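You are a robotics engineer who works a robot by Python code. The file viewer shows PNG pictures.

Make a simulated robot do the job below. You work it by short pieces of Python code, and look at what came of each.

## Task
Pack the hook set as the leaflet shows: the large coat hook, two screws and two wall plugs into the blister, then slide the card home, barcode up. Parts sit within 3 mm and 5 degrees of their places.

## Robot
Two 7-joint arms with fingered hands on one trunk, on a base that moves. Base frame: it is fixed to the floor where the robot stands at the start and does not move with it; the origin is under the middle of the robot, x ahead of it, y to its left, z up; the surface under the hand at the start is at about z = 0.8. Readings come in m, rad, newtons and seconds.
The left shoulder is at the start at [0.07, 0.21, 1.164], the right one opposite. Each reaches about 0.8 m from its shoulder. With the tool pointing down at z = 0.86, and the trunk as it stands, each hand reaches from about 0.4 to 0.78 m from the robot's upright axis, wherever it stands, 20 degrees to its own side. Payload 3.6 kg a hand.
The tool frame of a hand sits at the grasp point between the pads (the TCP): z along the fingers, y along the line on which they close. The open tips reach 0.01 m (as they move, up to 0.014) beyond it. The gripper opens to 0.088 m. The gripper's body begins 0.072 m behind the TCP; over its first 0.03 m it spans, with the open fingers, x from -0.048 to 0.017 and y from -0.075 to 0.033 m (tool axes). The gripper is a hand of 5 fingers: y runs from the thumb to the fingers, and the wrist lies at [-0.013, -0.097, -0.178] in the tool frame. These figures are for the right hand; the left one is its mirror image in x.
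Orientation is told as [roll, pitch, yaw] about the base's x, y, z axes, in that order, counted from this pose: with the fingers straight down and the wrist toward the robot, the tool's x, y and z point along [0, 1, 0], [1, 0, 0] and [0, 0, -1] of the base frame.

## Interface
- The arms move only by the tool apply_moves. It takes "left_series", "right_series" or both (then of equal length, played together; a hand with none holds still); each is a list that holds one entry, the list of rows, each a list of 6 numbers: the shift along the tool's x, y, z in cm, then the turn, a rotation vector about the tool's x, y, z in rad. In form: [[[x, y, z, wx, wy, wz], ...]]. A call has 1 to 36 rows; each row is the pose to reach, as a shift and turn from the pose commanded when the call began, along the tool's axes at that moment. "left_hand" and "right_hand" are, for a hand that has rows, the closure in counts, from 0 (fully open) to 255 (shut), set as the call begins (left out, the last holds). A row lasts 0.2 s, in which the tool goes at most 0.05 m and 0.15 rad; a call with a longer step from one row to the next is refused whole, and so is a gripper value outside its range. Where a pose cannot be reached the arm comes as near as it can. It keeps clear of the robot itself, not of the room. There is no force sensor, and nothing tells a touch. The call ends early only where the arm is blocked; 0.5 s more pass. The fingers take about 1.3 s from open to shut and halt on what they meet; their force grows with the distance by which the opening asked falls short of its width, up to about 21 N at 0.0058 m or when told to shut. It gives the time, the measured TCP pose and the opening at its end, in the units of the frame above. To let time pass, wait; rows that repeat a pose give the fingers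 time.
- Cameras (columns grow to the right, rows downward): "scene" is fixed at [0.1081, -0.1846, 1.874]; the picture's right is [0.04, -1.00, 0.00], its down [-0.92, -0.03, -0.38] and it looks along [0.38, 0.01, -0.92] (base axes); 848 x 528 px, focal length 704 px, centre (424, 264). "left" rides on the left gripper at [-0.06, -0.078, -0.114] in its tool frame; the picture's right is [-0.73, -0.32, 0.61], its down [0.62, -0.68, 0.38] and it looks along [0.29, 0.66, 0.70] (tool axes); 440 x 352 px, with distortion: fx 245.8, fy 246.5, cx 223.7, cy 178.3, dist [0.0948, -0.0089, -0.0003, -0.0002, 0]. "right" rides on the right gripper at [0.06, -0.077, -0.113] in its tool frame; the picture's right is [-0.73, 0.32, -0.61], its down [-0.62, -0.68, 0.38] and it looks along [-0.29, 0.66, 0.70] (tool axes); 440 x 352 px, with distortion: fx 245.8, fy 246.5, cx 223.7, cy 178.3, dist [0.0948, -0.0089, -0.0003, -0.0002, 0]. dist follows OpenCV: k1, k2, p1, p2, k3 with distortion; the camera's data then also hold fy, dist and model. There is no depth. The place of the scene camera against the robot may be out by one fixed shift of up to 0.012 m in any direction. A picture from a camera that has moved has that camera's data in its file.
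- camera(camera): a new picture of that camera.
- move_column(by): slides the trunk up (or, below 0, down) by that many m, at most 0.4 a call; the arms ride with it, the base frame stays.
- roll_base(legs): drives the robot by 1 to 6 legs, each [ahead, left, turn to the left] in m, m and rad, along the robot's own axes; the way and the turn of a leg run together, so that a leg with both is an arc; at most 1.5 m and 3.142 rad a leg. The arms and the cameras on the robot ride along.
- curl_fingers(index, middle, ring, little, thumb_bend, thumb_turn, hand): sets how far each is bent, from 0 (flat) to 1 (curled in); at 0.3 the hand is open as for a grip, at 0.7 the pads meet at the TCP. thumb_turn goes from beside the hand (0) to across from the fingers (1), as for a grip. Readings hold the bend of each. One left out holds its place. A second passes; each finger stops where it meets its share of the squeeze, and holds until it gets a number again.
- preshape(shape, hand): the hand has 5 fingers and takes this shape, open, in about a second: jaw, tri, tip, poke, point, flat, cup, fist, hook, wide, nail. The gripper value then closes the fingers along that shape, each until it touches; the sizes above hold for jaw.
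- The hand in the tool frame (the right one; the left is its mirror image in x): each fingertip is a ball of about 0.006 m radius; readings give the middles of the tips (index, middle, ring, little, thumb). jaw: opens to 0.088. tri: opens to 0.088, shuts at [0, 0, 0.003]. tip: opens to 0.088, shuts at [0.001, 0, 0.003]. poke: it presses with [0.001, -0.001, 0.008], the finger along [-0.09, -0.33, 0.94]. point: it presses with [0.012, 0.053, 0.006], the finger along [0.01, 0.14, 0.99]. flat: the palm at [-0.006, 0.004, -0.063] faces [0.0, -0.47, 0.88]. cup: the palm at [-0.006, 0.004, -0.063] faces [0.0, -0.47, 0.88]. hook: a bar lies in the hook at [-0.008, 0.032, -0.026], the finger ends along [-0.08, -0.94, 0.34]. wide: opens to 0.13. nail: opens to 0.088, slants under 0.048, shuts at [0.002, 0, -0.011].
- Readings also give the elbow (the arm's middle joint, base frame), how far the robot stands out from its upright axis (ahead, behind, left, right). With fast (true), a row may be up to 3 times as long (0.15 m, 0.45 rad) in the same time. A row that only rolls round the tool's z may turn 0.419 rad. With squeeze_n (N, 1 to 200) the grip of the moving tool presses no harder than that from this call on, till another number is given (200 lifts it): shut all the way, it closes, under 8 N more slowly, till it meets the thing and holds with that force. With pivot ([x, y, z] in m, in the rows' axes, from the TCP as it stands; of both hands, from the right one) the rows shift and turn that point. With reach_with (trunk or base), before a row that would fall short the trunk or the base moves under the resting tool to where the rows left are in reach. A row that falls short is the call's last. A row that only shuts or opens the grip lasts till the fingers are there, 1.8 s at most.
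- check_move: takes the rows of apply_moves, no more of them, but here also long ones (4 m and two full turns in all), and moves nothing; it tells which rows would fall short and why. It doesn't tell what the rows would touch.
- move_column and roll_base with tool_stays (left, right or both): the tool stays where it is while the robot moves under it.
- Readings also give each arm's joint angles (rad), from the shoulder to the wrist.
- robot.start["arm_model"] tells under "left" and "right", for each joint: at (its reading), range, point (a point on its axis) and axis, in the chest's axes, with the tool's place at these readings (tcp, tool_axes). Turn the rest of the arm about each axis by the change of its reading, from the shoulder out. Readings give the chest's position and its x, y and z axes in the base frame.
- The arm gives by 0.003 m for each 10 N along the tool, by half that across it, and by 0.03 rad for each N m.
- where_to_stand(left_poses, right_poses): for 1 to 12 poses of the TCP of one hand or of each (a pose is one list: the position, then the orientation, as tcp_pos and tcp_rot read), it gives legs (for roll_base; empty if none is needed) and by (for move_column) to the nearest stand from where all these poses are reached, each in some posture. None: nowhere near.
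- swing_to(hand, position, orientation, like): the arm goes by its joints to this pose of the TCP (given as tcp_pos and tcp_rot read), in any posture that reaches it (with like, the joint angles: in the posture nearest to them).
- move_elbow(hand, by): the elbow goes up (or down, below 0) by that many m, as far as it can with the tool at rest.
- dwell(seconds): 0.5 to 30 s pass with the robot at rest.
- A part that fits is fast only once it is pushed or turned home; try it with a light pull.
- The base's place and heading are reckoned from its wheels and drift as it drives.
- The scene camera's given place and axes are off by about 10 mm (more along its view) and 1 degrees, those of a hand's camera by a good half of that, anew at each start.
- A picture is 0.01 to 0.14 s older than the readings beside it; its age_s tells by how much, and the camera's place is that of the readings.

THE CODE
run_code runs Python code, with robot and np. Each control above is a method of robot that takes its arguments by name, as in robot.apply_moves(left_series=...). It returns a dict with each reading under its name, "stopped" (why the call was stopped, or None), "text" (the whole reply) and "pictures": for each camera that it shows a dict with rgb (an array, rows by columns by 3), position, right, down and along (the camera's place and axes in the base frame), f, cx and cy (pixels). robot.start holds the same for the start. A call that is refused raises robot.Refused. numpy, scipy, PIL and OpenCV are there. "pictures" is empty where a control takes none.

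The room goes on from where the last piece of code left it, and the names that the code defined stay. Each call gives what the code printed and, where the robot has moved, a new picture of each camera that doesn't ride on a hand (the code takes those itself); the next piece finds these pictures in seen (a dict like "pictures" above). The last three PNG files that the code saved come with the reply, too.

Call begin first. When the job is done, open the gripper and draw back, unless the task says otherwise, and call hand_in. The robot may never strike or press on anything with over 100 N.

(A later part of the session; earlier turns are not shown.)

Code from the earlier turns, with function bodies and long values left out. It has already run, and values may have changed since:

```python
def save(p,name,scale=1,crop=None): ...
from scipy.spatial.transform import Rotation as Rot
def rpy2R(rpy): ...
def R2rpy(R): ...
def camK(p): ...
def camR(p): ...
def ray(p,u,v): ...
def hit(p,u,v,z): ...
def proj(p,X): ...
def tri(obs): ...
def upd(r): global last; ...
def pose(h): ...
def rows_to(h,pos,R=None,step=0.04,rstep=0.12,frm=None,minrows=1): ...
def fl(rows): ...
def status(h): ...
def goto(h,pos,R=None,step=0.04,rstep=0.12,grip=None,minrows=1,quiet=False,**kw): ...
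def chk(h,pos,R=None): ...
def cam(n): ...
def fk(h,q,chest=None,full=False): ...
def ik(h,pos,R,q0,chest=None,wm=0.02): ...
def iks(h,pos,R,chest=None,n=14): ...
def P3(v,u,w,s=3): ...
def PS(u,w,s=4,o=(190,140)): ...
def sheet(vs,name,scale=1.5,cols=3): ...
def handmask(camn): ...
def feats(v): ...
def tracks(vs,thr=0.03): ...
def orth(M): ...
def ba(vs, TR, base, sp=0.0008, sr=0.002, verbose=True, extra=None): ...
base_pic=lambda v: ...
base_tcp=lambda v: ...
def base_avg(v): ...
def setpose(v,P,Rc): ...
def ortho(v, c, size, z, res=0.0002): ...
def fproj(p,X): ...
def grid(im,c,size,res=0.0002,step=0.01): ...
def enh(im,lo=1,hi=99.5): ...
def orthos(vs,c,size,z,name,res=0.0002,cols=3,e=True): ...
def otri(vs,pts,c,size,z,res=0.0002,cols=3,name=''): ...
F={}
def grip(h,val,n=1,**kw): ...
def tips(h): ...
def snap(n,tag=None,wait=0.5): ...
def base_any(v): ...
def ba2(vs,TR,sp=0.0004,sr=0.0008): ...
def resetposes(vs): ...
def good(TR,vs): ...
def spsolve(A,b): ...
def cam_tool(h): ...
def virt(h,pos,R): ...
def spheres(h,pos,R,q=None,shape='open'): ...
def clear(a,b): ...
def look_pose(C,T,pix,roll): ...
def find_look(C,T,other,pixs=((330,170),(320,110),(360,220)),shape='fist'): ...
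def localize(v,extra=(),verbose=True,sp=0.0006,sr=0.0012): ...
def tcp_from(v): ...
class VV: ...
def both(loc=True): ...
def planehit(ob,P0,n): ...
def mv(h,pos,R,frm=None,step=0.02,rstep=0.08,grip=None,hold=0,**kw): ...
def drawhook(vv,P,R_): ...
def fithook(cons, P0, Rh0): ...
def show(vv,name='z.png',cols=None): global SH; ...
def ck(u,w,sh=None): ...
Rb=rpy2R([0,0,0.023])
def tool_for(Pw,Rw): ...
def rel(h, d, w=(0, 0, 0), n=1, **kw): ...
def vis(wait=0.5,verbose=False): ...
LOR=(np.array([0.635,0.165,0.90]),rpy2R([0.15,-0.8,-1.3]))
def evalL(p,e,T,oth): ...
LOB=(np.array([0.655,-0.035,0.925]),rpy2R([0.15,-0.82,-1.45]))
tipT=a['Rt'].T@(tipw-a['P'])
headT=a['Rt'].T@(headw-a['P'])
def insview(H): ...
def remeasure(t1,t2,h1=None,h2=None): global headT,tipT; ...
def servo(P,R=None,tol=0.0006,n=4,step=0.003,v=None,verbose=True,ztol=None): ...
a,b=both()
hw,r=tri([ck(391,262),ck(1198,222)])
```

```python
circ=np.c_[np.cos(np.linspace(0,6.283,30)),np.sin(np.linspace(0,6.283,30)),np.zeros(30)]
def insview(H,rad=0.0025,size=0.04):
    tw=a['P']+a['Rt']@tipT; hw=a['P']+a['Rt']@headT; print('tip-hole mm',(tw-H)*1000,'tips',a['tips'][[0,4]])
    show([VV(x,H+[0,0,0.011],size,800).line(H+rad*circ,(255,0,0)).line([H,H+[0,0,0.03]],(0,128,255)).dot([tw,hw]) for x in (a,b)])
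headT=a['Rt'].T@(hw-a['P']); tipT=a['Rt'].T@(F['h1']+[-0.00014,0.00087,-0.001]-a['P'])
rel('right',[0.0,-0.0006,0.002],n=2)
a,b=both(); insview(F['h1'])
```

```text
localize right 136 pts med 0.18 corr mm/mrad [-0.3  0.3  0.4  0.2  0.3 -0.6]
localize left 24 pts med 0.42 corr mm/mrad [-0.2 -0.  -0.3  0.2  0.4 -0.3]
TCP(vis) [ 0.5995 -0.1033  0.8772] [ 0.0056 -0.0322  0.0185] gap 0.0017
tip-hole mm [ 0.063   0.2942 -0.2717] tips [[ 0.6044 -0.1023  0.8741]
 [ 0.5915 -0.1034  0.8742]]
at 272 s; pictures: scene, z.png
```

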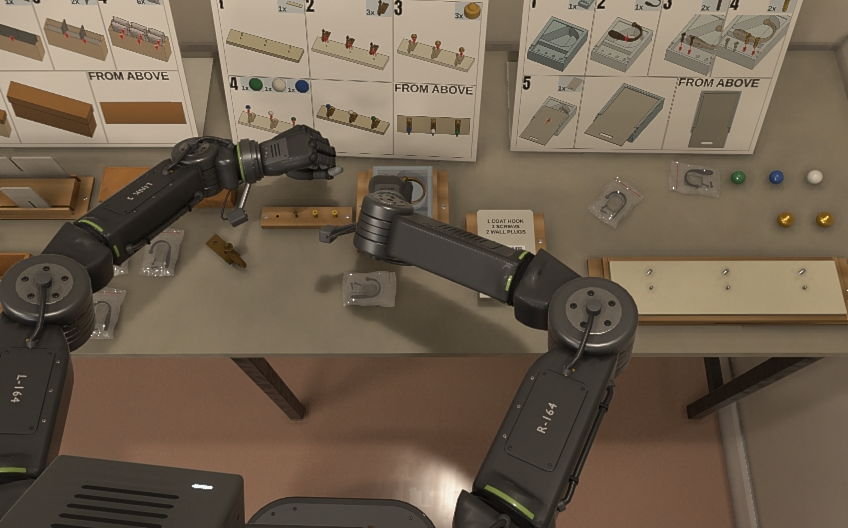

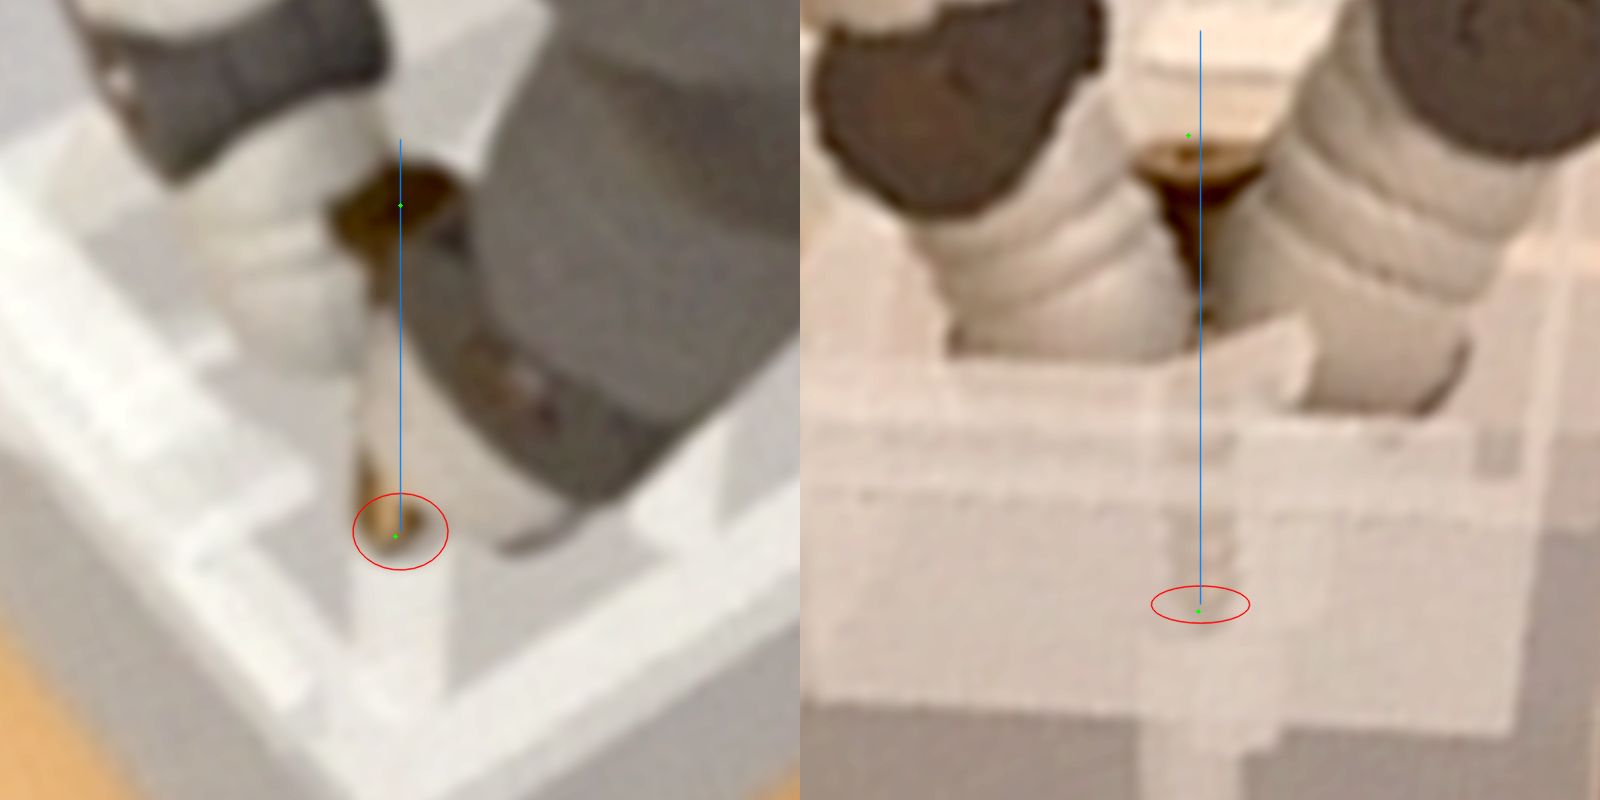

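```python
rel('right',[0.0,-0.0002,0.0025],n=2)
a,b=both(); insview(F['h1'])
```

```text
localize right 125 pts med 0.18 corr mm/mrad [-0.2  0.7  0.   0.2  0.2  0.4]
localize left 22 pts med 0.45 corr mm/mrad [-0.2  0.2 -0.2  0.1  0.2 -0.4]
TCP(vis) [ 0.5998 -0.1033  0.8801] [ 0.0062 -0.0324  0.0191] gap 0.0017
tip-hole mm [0.3553 0.2555 2.6571] tips [[ 0.6047 -0.1023  0.8771]
 [ 0.5918 -0.1034  0.8771]]
at 273 s; pictures: scene, z.png
```

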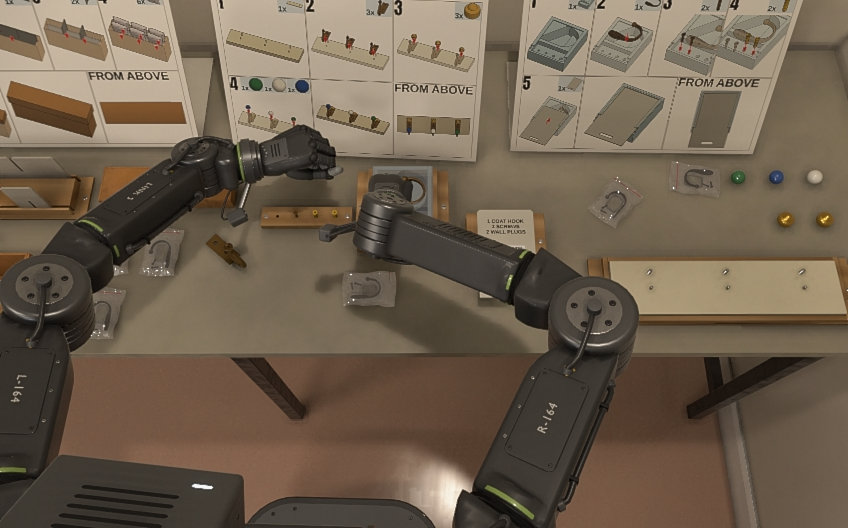

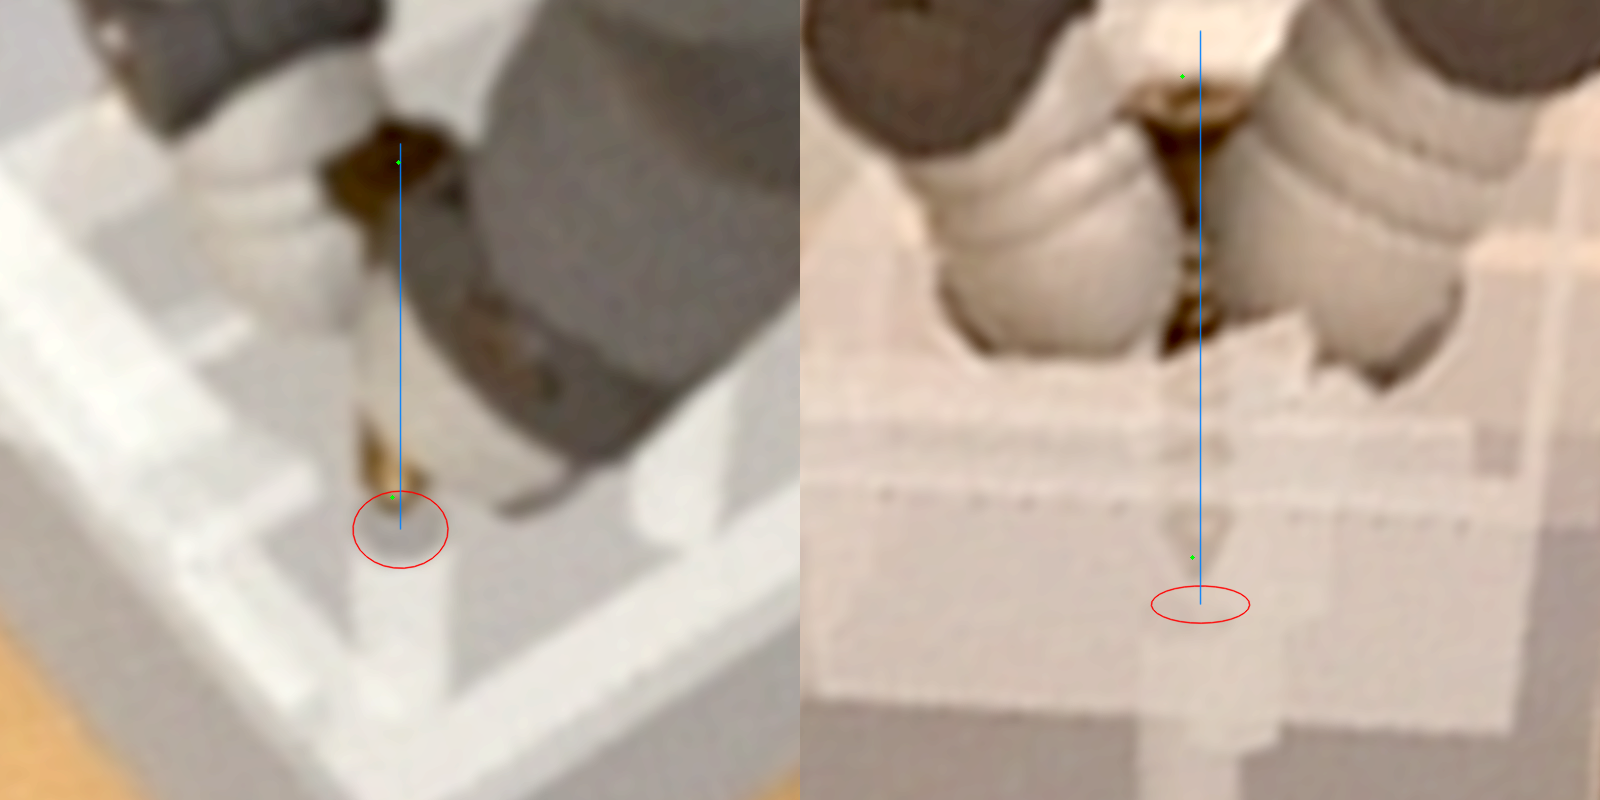

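```python
remeasure((395,513),(1197,578),(396,176),(1190,102))
rel('right',[0.0002,-0.0006,0.0],n=1)
a,b=both(); insview(F['h1'])
```

```text
tip [ 0.5983 -0.1029  0.8585] [array([ 0., -0.]), array([ 0., -0.])] [ 0.2709 -2.1719 21.5603]
head [ 0.599  -0.1036  0.8834] [array([-0.3,  0.3]), array([-0.4,  0. ])] [-0.2804 -0.7253 -3.325 ] axis [ 0.6532 -0.6944 24.9151]
localize right 137 pts med 0.17 corr mm/mrad [-0.   0.5  0.  -0.2  0.2  0.3]
localize left 21 pts med 0.38 corr mm/mrad [-0.2  0.1 -0.1  0.4  0.2 -0.3]
TCP(vis) [ 0.6    -0.1039  0.8805] [ 0.0059 -0.0324  0.019 ] gap 0.0007
tip-hole mm [ 0.3186 -0.3088  1.9344] tips [[ 0.6049 -0.1028  0.8775]
 [ 0.5921 -0.1025  0.8785]]
at 274 s; pictures: scene, z.png
```

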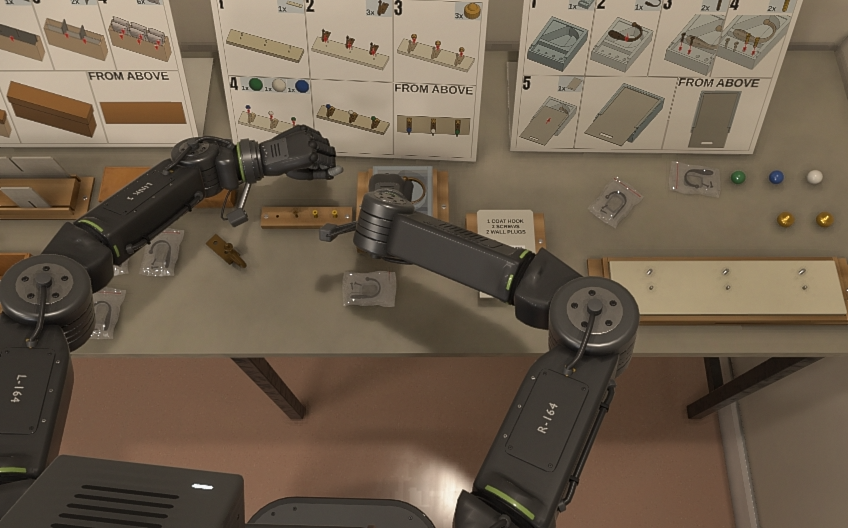

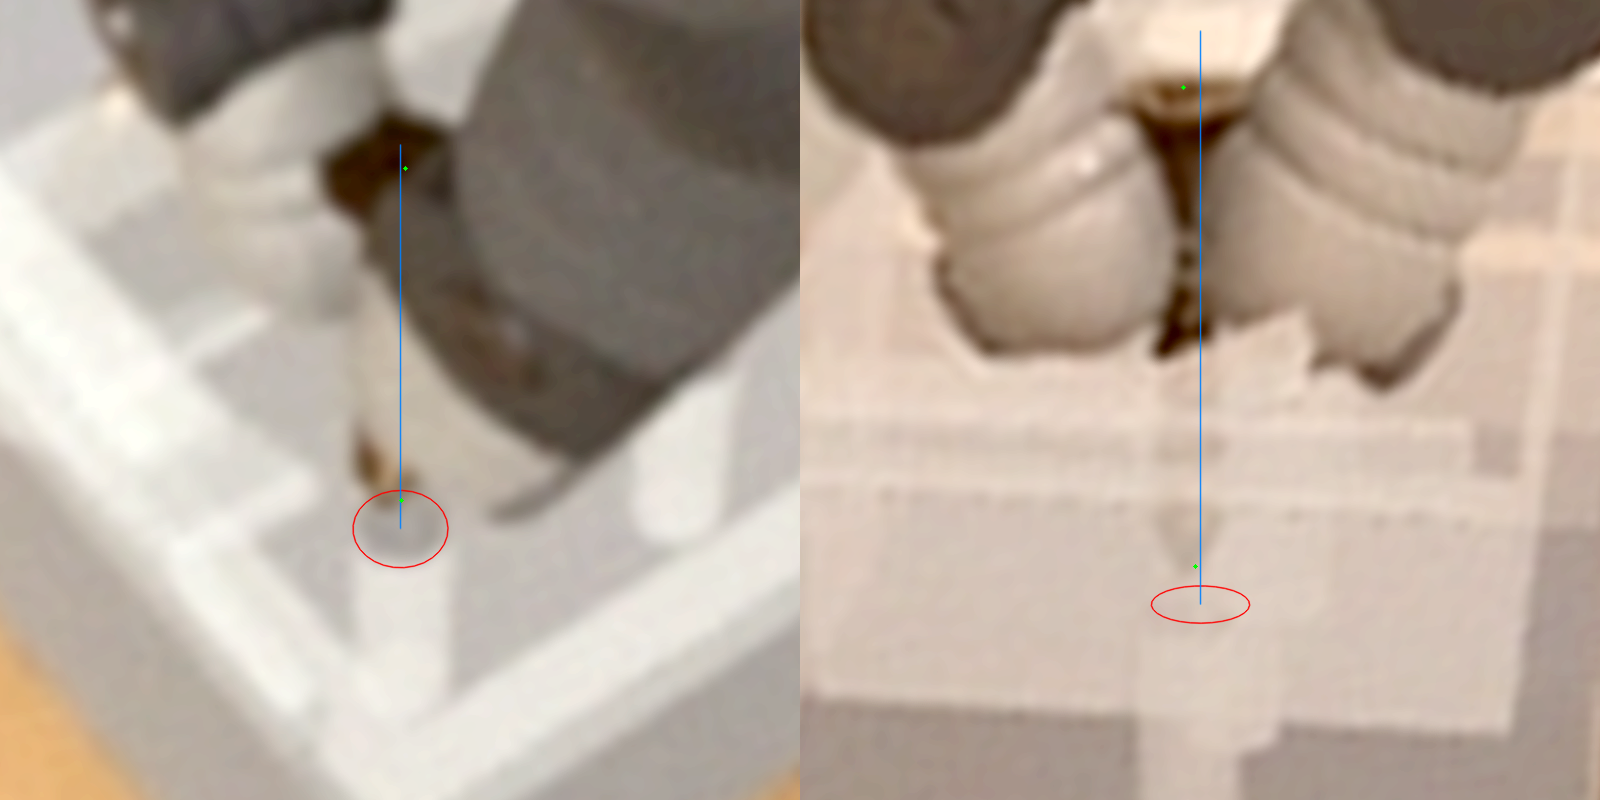

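```python
def dither(d,rad=0.0005,n=24,per=6):
    R_=pose('right')[1]; rows=[]
    for k in range(1,n+1):
        r_=rad*min(1,k/3,(n-k)/3); t=2*np.pi*k/per
        rows.append([*(R_.T@(np.array(d)*k/n+[r_*np.cos(t),r_*np.sin(t),0])*100),0,0,0])
    r=upd(robot.apply_moves(right_series=fl(rows)))
    if r['stopped']: print('!!',r['stopped'])
dither([-0.0001,-0.0002,-0.0048])
a,b=both(); insview(F['h1'])
```

```text
localize right 144 pts med 0.20 corr mm/mrad [-0.5 -0.2  0.1 -0.4 -0.1 -0.5]
localize left 17 pts med 0.43 corr mm/mrad [-0.2  0.1 -0.1  0.3  0.1 -0.3]
TCP(vis) [ 0.5991 -0.1046  0.8755] [ 0.0057 -0.033   0.0182] gap 0.0
tip-hole mm [-0.5204 -1.0792 -3.1361] tips [[ 0.6045 -0.1019  0.8718]
 [ 0.5919 -0.1047  0.8722]]
at 280 s; pictures: scene, z.png
```

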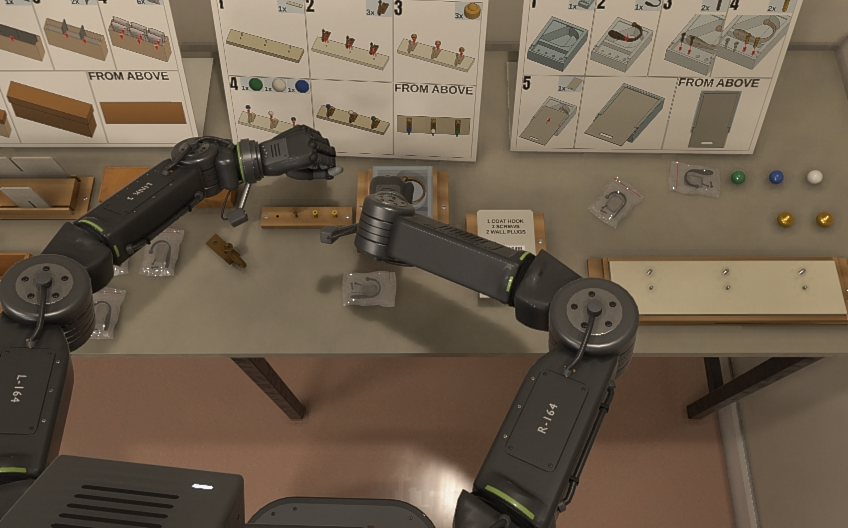

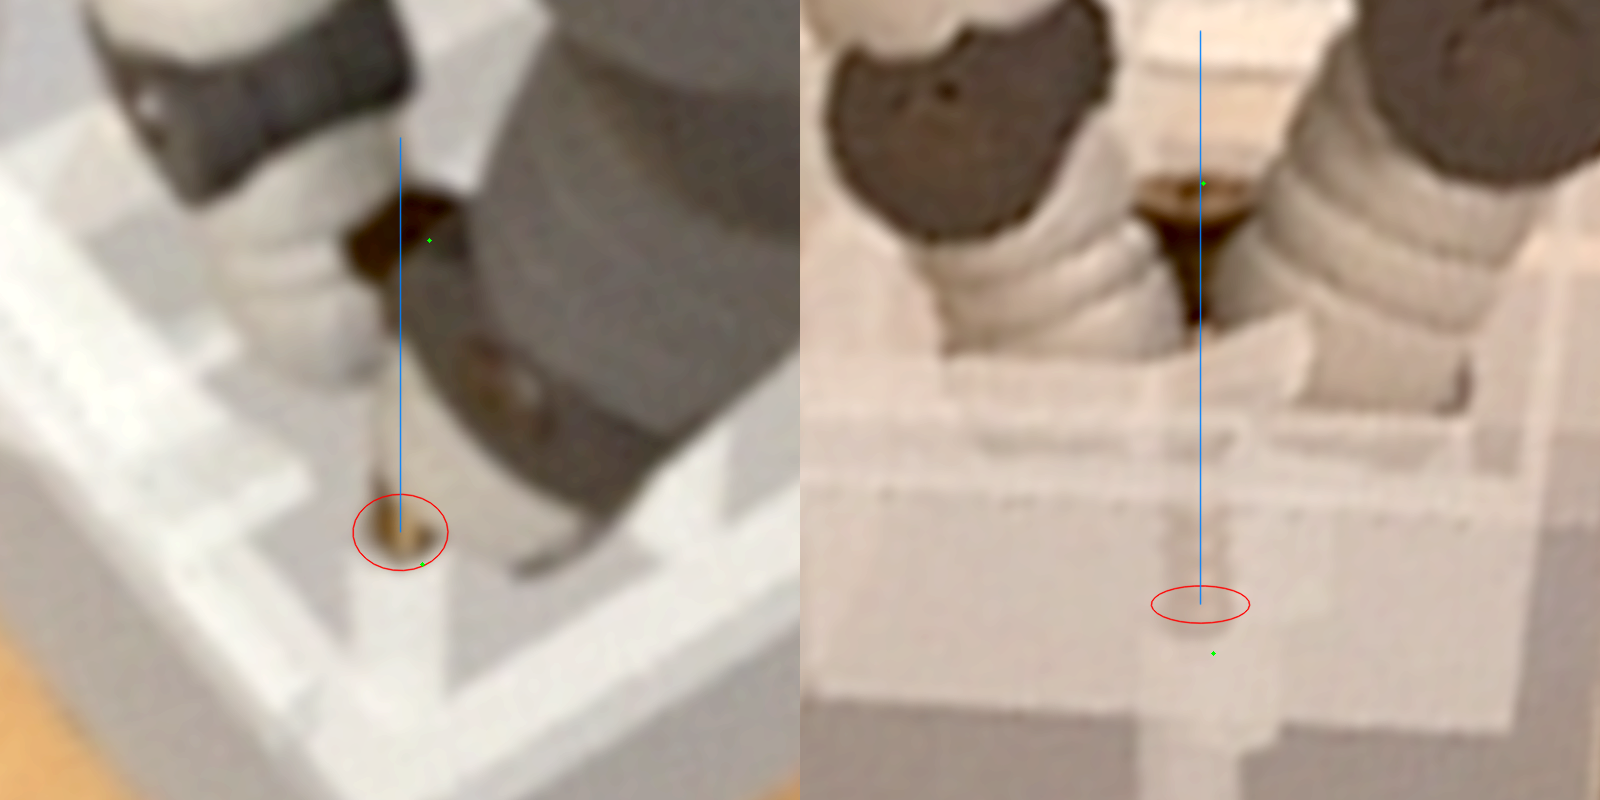

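```python
rel('right',[0.0002,0.0003,-0.004],n=5)
a,b=both(); insview(F['h1'])
```

```text
localize right 152 pts med 0.21 corr mm/mrad [-0.1 -0.2 -0.1  0.4  0.7 -0.4]
localize left 16 pts med 0.57 corr mm/mrad [-0.1 -0.  -0.1  0.3  0.2 -0.1]
TCP(vis) [ 0.5995 -0.1048  0.8706] [ 0.0059 -0.0321  0.0187] gap 0.0007
tip-hole mm [-0.2306 -1.2922 -7.9846] tips [[ 0.6046 -0.1038  0.8677]
 [ 0.5912 -0.1043  0.8684]]
at 282 s; pictures: scene, z.png
```

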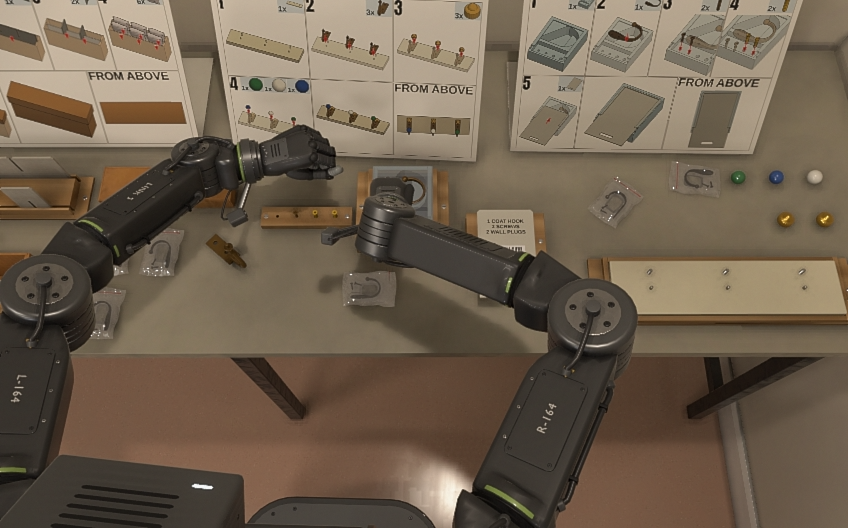

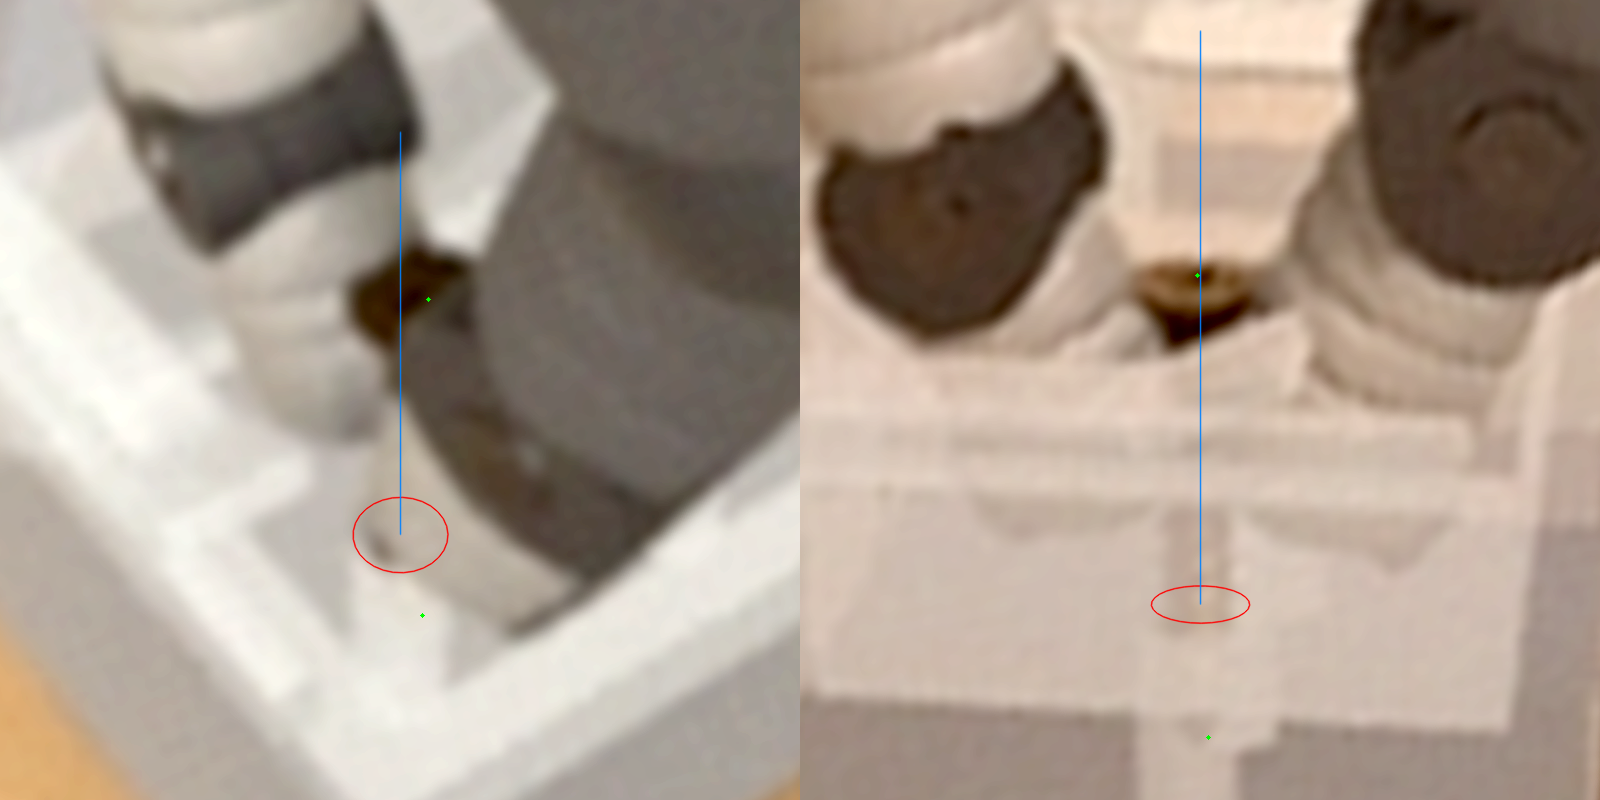

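```python
rel('right',[0.0005,0.0003,0.001],n=1)
grip('right',224); tips('right')
a,b=both(); insview(F['h1'])
```

```text
right tip gap 0.0116 bend [0.67, 0.94, 0.96, 0.98, 0.66, 1.0] 
    [[0.8, 8.7, 3.3], [-6.2, -2.8, -40.4], [-21.5, -4.9, -47.3], [-30.5, -5.8, -53.9], [-0.3, -11.0, 1.5]]
localize right 136 pts med 0.19 corr mm/mrad [-0.2  0.3  0.  -0.5 -0.1  0.1]
localize left 16 pts med 0.59 corr mm/mrad [-0.1 -0.  -0.2 -0.   0.3 -0.1]
TCP(vis) [ 0.6006 -0.104   0.8728] [ 0.0056 -0.0323  0.0183] gap 0.0089
tip-hole mm [ 0.9243 -0.5018 -5.7648] tips [[ 0.6094 -0.1031  0.8698]
 [ 0.5905 -0.1046  0.8705]]
at 285 s; pictures: scene, z.png
```

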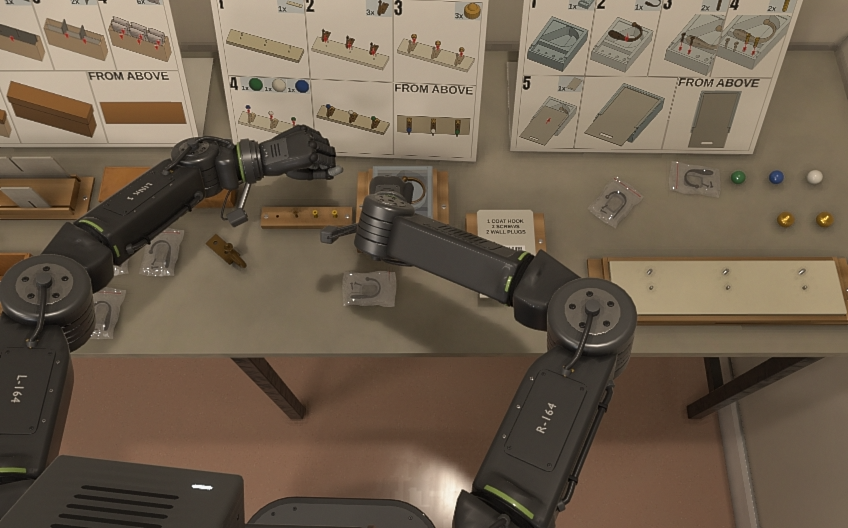

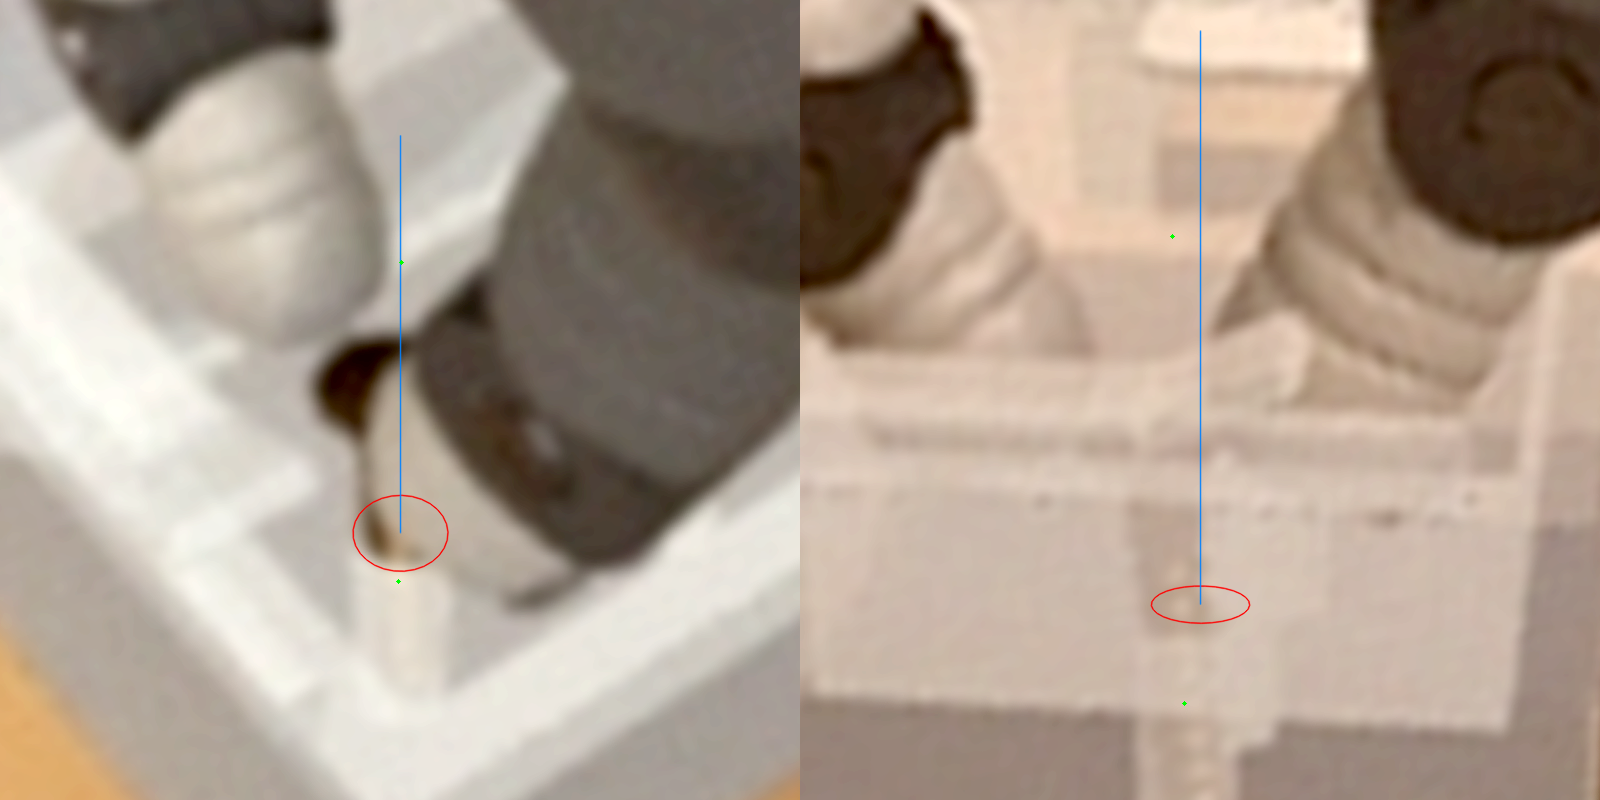

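```python
rel('right',[0,0,0.008],n=4); rel('right',[0,-0.005,0.03],n=4)
a,b=both()
show([VV(x,F['h1']+[0,0,0.003],0.04,800).line(F['h1']+0.0025*circ,(255,0,0)).line([F['h1'],F['h1']+[0,0,0.01]],(0,128,255)) for x in (a,b)])
```

```text
localize right 140 pts med 0.17 corr mm/mrad [ 0.1  0.  -0.6 -0.7  0.5 -0.1]
localize left 22 pts med 0.35 corr mm/mrad [-0.3  0.3 -0.2  0.3  0.3 -0.3]
TCP(vis) [ 0.6003 -0.1094  0.9094] [ 0.0056 -0.0328  0.0184] gap 0.011
at 288 s; pictures: scene, z.png
```

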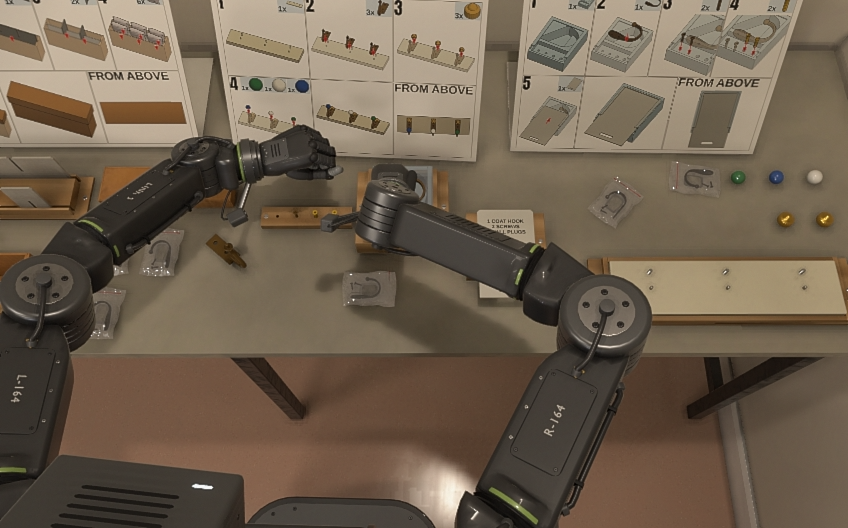

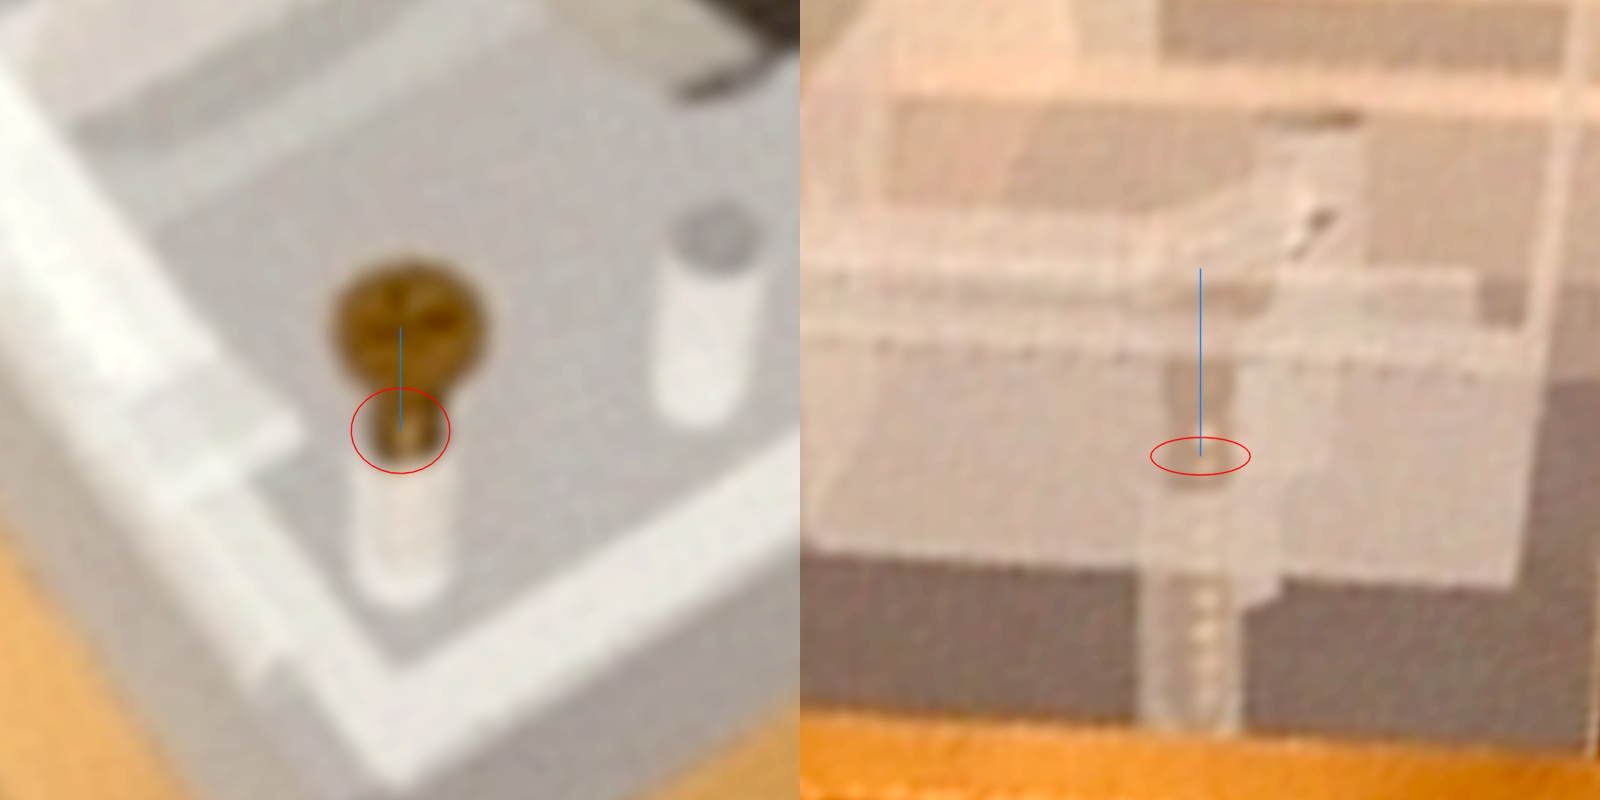

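```python
def to_rack(name,g=205,dz=-0.0015,dy=-0.0006):
    global a,b
    X=F[name]; sh=np.array([0,X[1]-F['s1'][1],0])
    goto('left',[0.635,0.17+sh[1],0.94],LOR[1],step=0.03,quiet=True); goto('left',LOR[0]+sh+[0,0,0.005],LOR[1],step=0.02)
    p_,_=pose('right'); goto('right',[p_[0],p_[1],0.915],Rb,grip=g,quiet=True)
    goto('right',[X[0],X[1]+0.0,0.905],Rb,step=0.03,quiet=True)
    v=vis(); mv('right',X+[0,dy,0.016],Rb,frm=(v['P'],v['Rt']),step=0.012)
    servo(X+[0,dy,0.007],Rb,tol=0.0009,n=2)
    servo(X+[0,dy,dz],Rb,tol=0.0006)
    a,b=both(); tips('right')
    show([VV(x,X,0.05,700).ball(a['tips'][[0,4]],0.006).dot([X]) for x in (a,b)])
to_rack('s2')
```

```text
left pos [0.6344 0.1331 0.9051] rpy [ 0.147 -0.803 -1.297] gap 0.0 t 291.1 stopped None
  cmd [ 2.3 -0.1 -8.1] err [0.11 0.2  0.54]
  cmd [-0.  -0.1 -8.6] err [0.61 1.07 1.04]
  cmd [-0.4 -0.6 -0.6] err [0.38 0.31 0.28]
localize right 28 pts med 0.39 corr mm/mrad [ 0.   0.3  0.6 -0.1 -0.6  0.3]
localize left 27 pts med 0.36 corr mm/mrad [-0.1  0.6 -0.1 -0.6  0.2 -0.2]
TCP(vis) [0.6249 0.043  0.8262] [-0.0043  0.0017  0.019 ] gap 0.0168
right tip gap 0.0168 bend [0.62, 0.93, 0.95, 0.96, 0.62, 1.0] 
    [[-0.8, 13.8, 3.1], [-6.6, -2.5, -39.1], [-20.1, -5.9, -47.1], [-30.5, -6.7, -52.1], [-0.3, -14.6, 1.5]]
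at 303 s; pictures: scene, z.png
```

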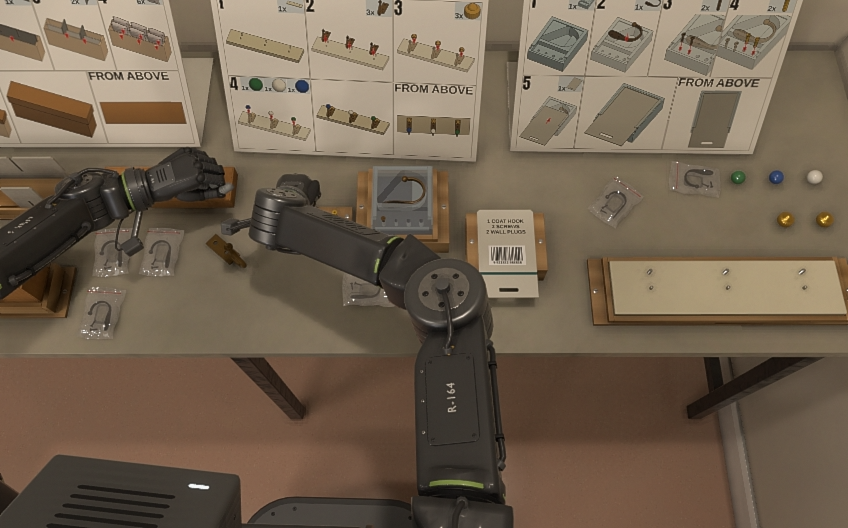

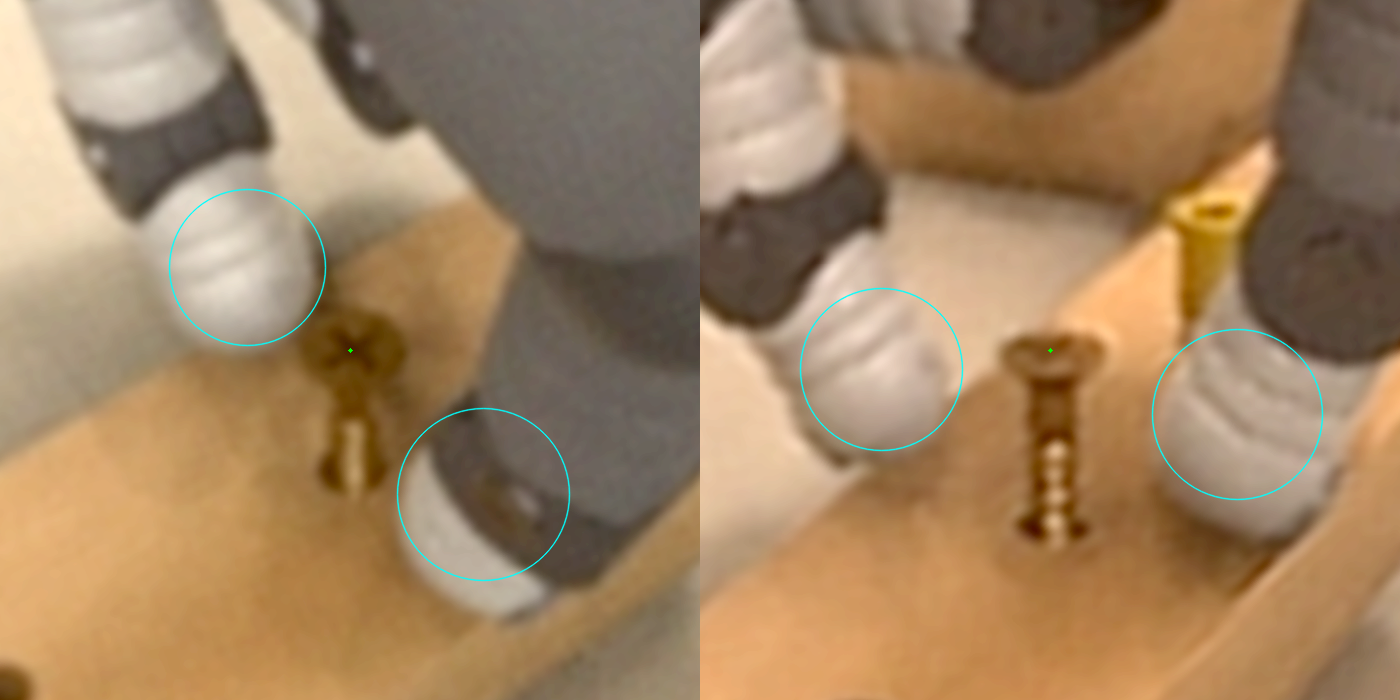

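```python
def pinch_lift(sq=3,h=0.015):
    global a,b
    grip('right',255,squeeze_n=sq); a,b=both(); tips('right')
    l=[VV(x,a['P']+[0,0,-0.004],0.045,600) for x in (a,b)]
    rel('right',[0,0,h],n=10)
    a,b=both(); tips('right')
    show(l+[VV(x,a['P']+[0,0,-0.01],0.045,600) for x in (a,b)],cols=2)
pinch_lift()
```

```text
localize right 34 pts med 0.34 corr mm/mrad [-0.   0.3  0.6 -0.1 -0.6  0.3]
localize left 23 pts med 0.39 corr mm/mrad [ 0.   0.5 -0.1 -0.3  0.2  0.1]
TCP(vis) [0.6249 0.0431 0.8262] [-0.0043  0.0016  0.019 ] gap 0.0001
right tip gap 0.0001 bend [0.69, 0.97, 0.98, 0.99, 0.69, 1.0] 
    [[2.1, 5.0, 4.0], [-6.9, -3.9, -44.2], [-21.2, -4.7, -51.1], [-30.7, -6.1, -55.9], [0.7, -7.9, 2.9]]
localize right 41 pts med 0.45 corr mm/mrad [ 0.1  0.3 -0.1 -0.   0.1  0.4]
localize left 23 pts med 0.45 corr mm/mrad [-0.1  0.5 -0.1 -0.5  0.3  0.2]
TCP(vis) [0.6241 0.0427 0.8414] [-0.0058  0.0013  0.0188] gap 0.0001
right tip gap 0.0001 bend [0.69, 0.97, 0.98, 0.99, 0.69, 1.0] 
    [[2.1, 5.0, 4.0], [-6.9, -3.9, -44.2], [-21.2, -4.7, -51.1], [-30.7, -6.1, -55.9], [0.7, -7.9, 2.9]]
at 307 s; pictures: scene, z.png
```

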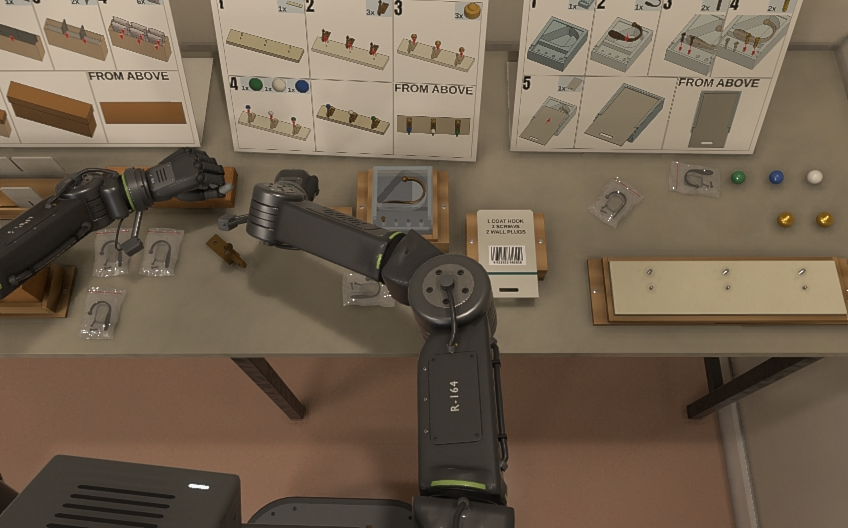

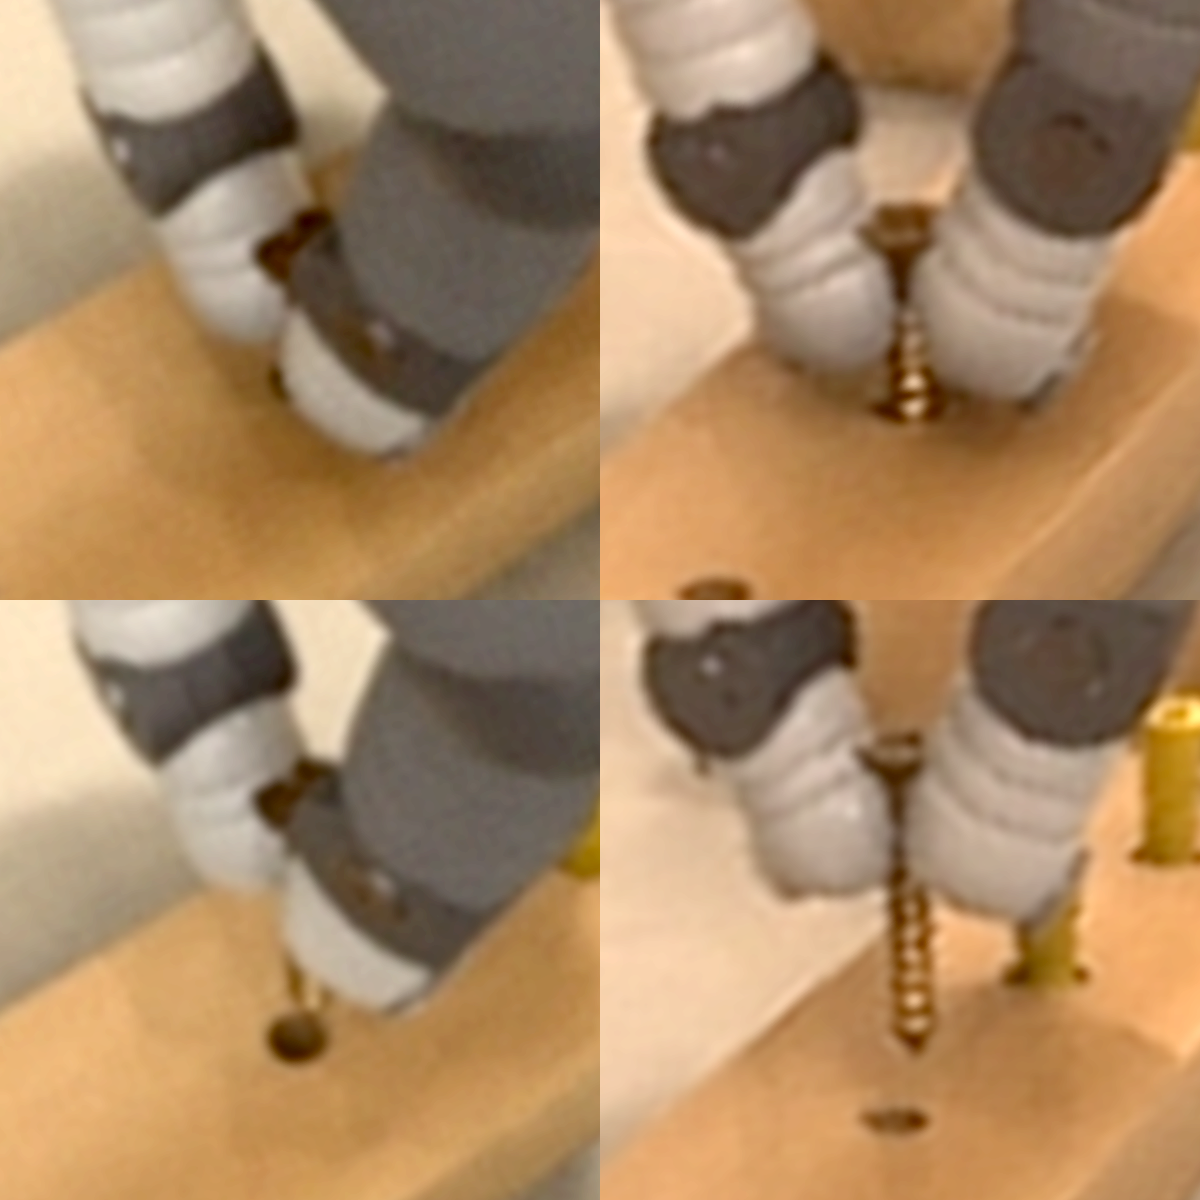

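```python
Ri=rpy2R([0.0,-0.033,0.02])
def to_hole(name,h=0.043):
    global a,b
    H=F[name]; p_,_=pose('right')
    rel('right',[0,0,0.912-p_[2]],n=8)
    mv('right',[H[0]+0.001,H[1]-0.001,0.912],Ri,step=0.015)
    sh=np.array([0,max(H[1]-F['h1'][1],-0.02),0])
    goto('left',[0.635,0.10,0.94],LOB[1],step=0.03,quiet=True); goto('left',LOB[0]+sh,LOB[1],step=0.025)
    servo(H+[0.001,-0.001,h],Ri,tol=0.001,n=2)
    a,b=both()
    show([VV(x,a['P']+[0,0,-0.018],0.06,800).line(H+0.003*circ,(255,0,0)) for x in (a,b)])
to_hole('h2',0.04)
```

```text
left pos [ 0.6558 -0.0562  0.9233] rpy [ 0.151 -0.822 -1.448] gap 0.0 t 316.0 stopped None
  cmd [ -0.4  -0.5 -12.6] err [0.8 0.9 0.5]
localize right 141 pts med 0.16 corr mm/mrad [-0.2 -0.   0.2  0.2 -0.8 -0.4]
localize left 18 pts med 0.53 corr mm/mrad [-0.1  0.6  0.  -0.7  0.3  0.1]
TCP(vis) [ 0.6004 -0.1232  0.8977] [ 0.0036 -0.0368  0.0269] gap 0.0001
at 320 s; pictures: scene, z.png
```

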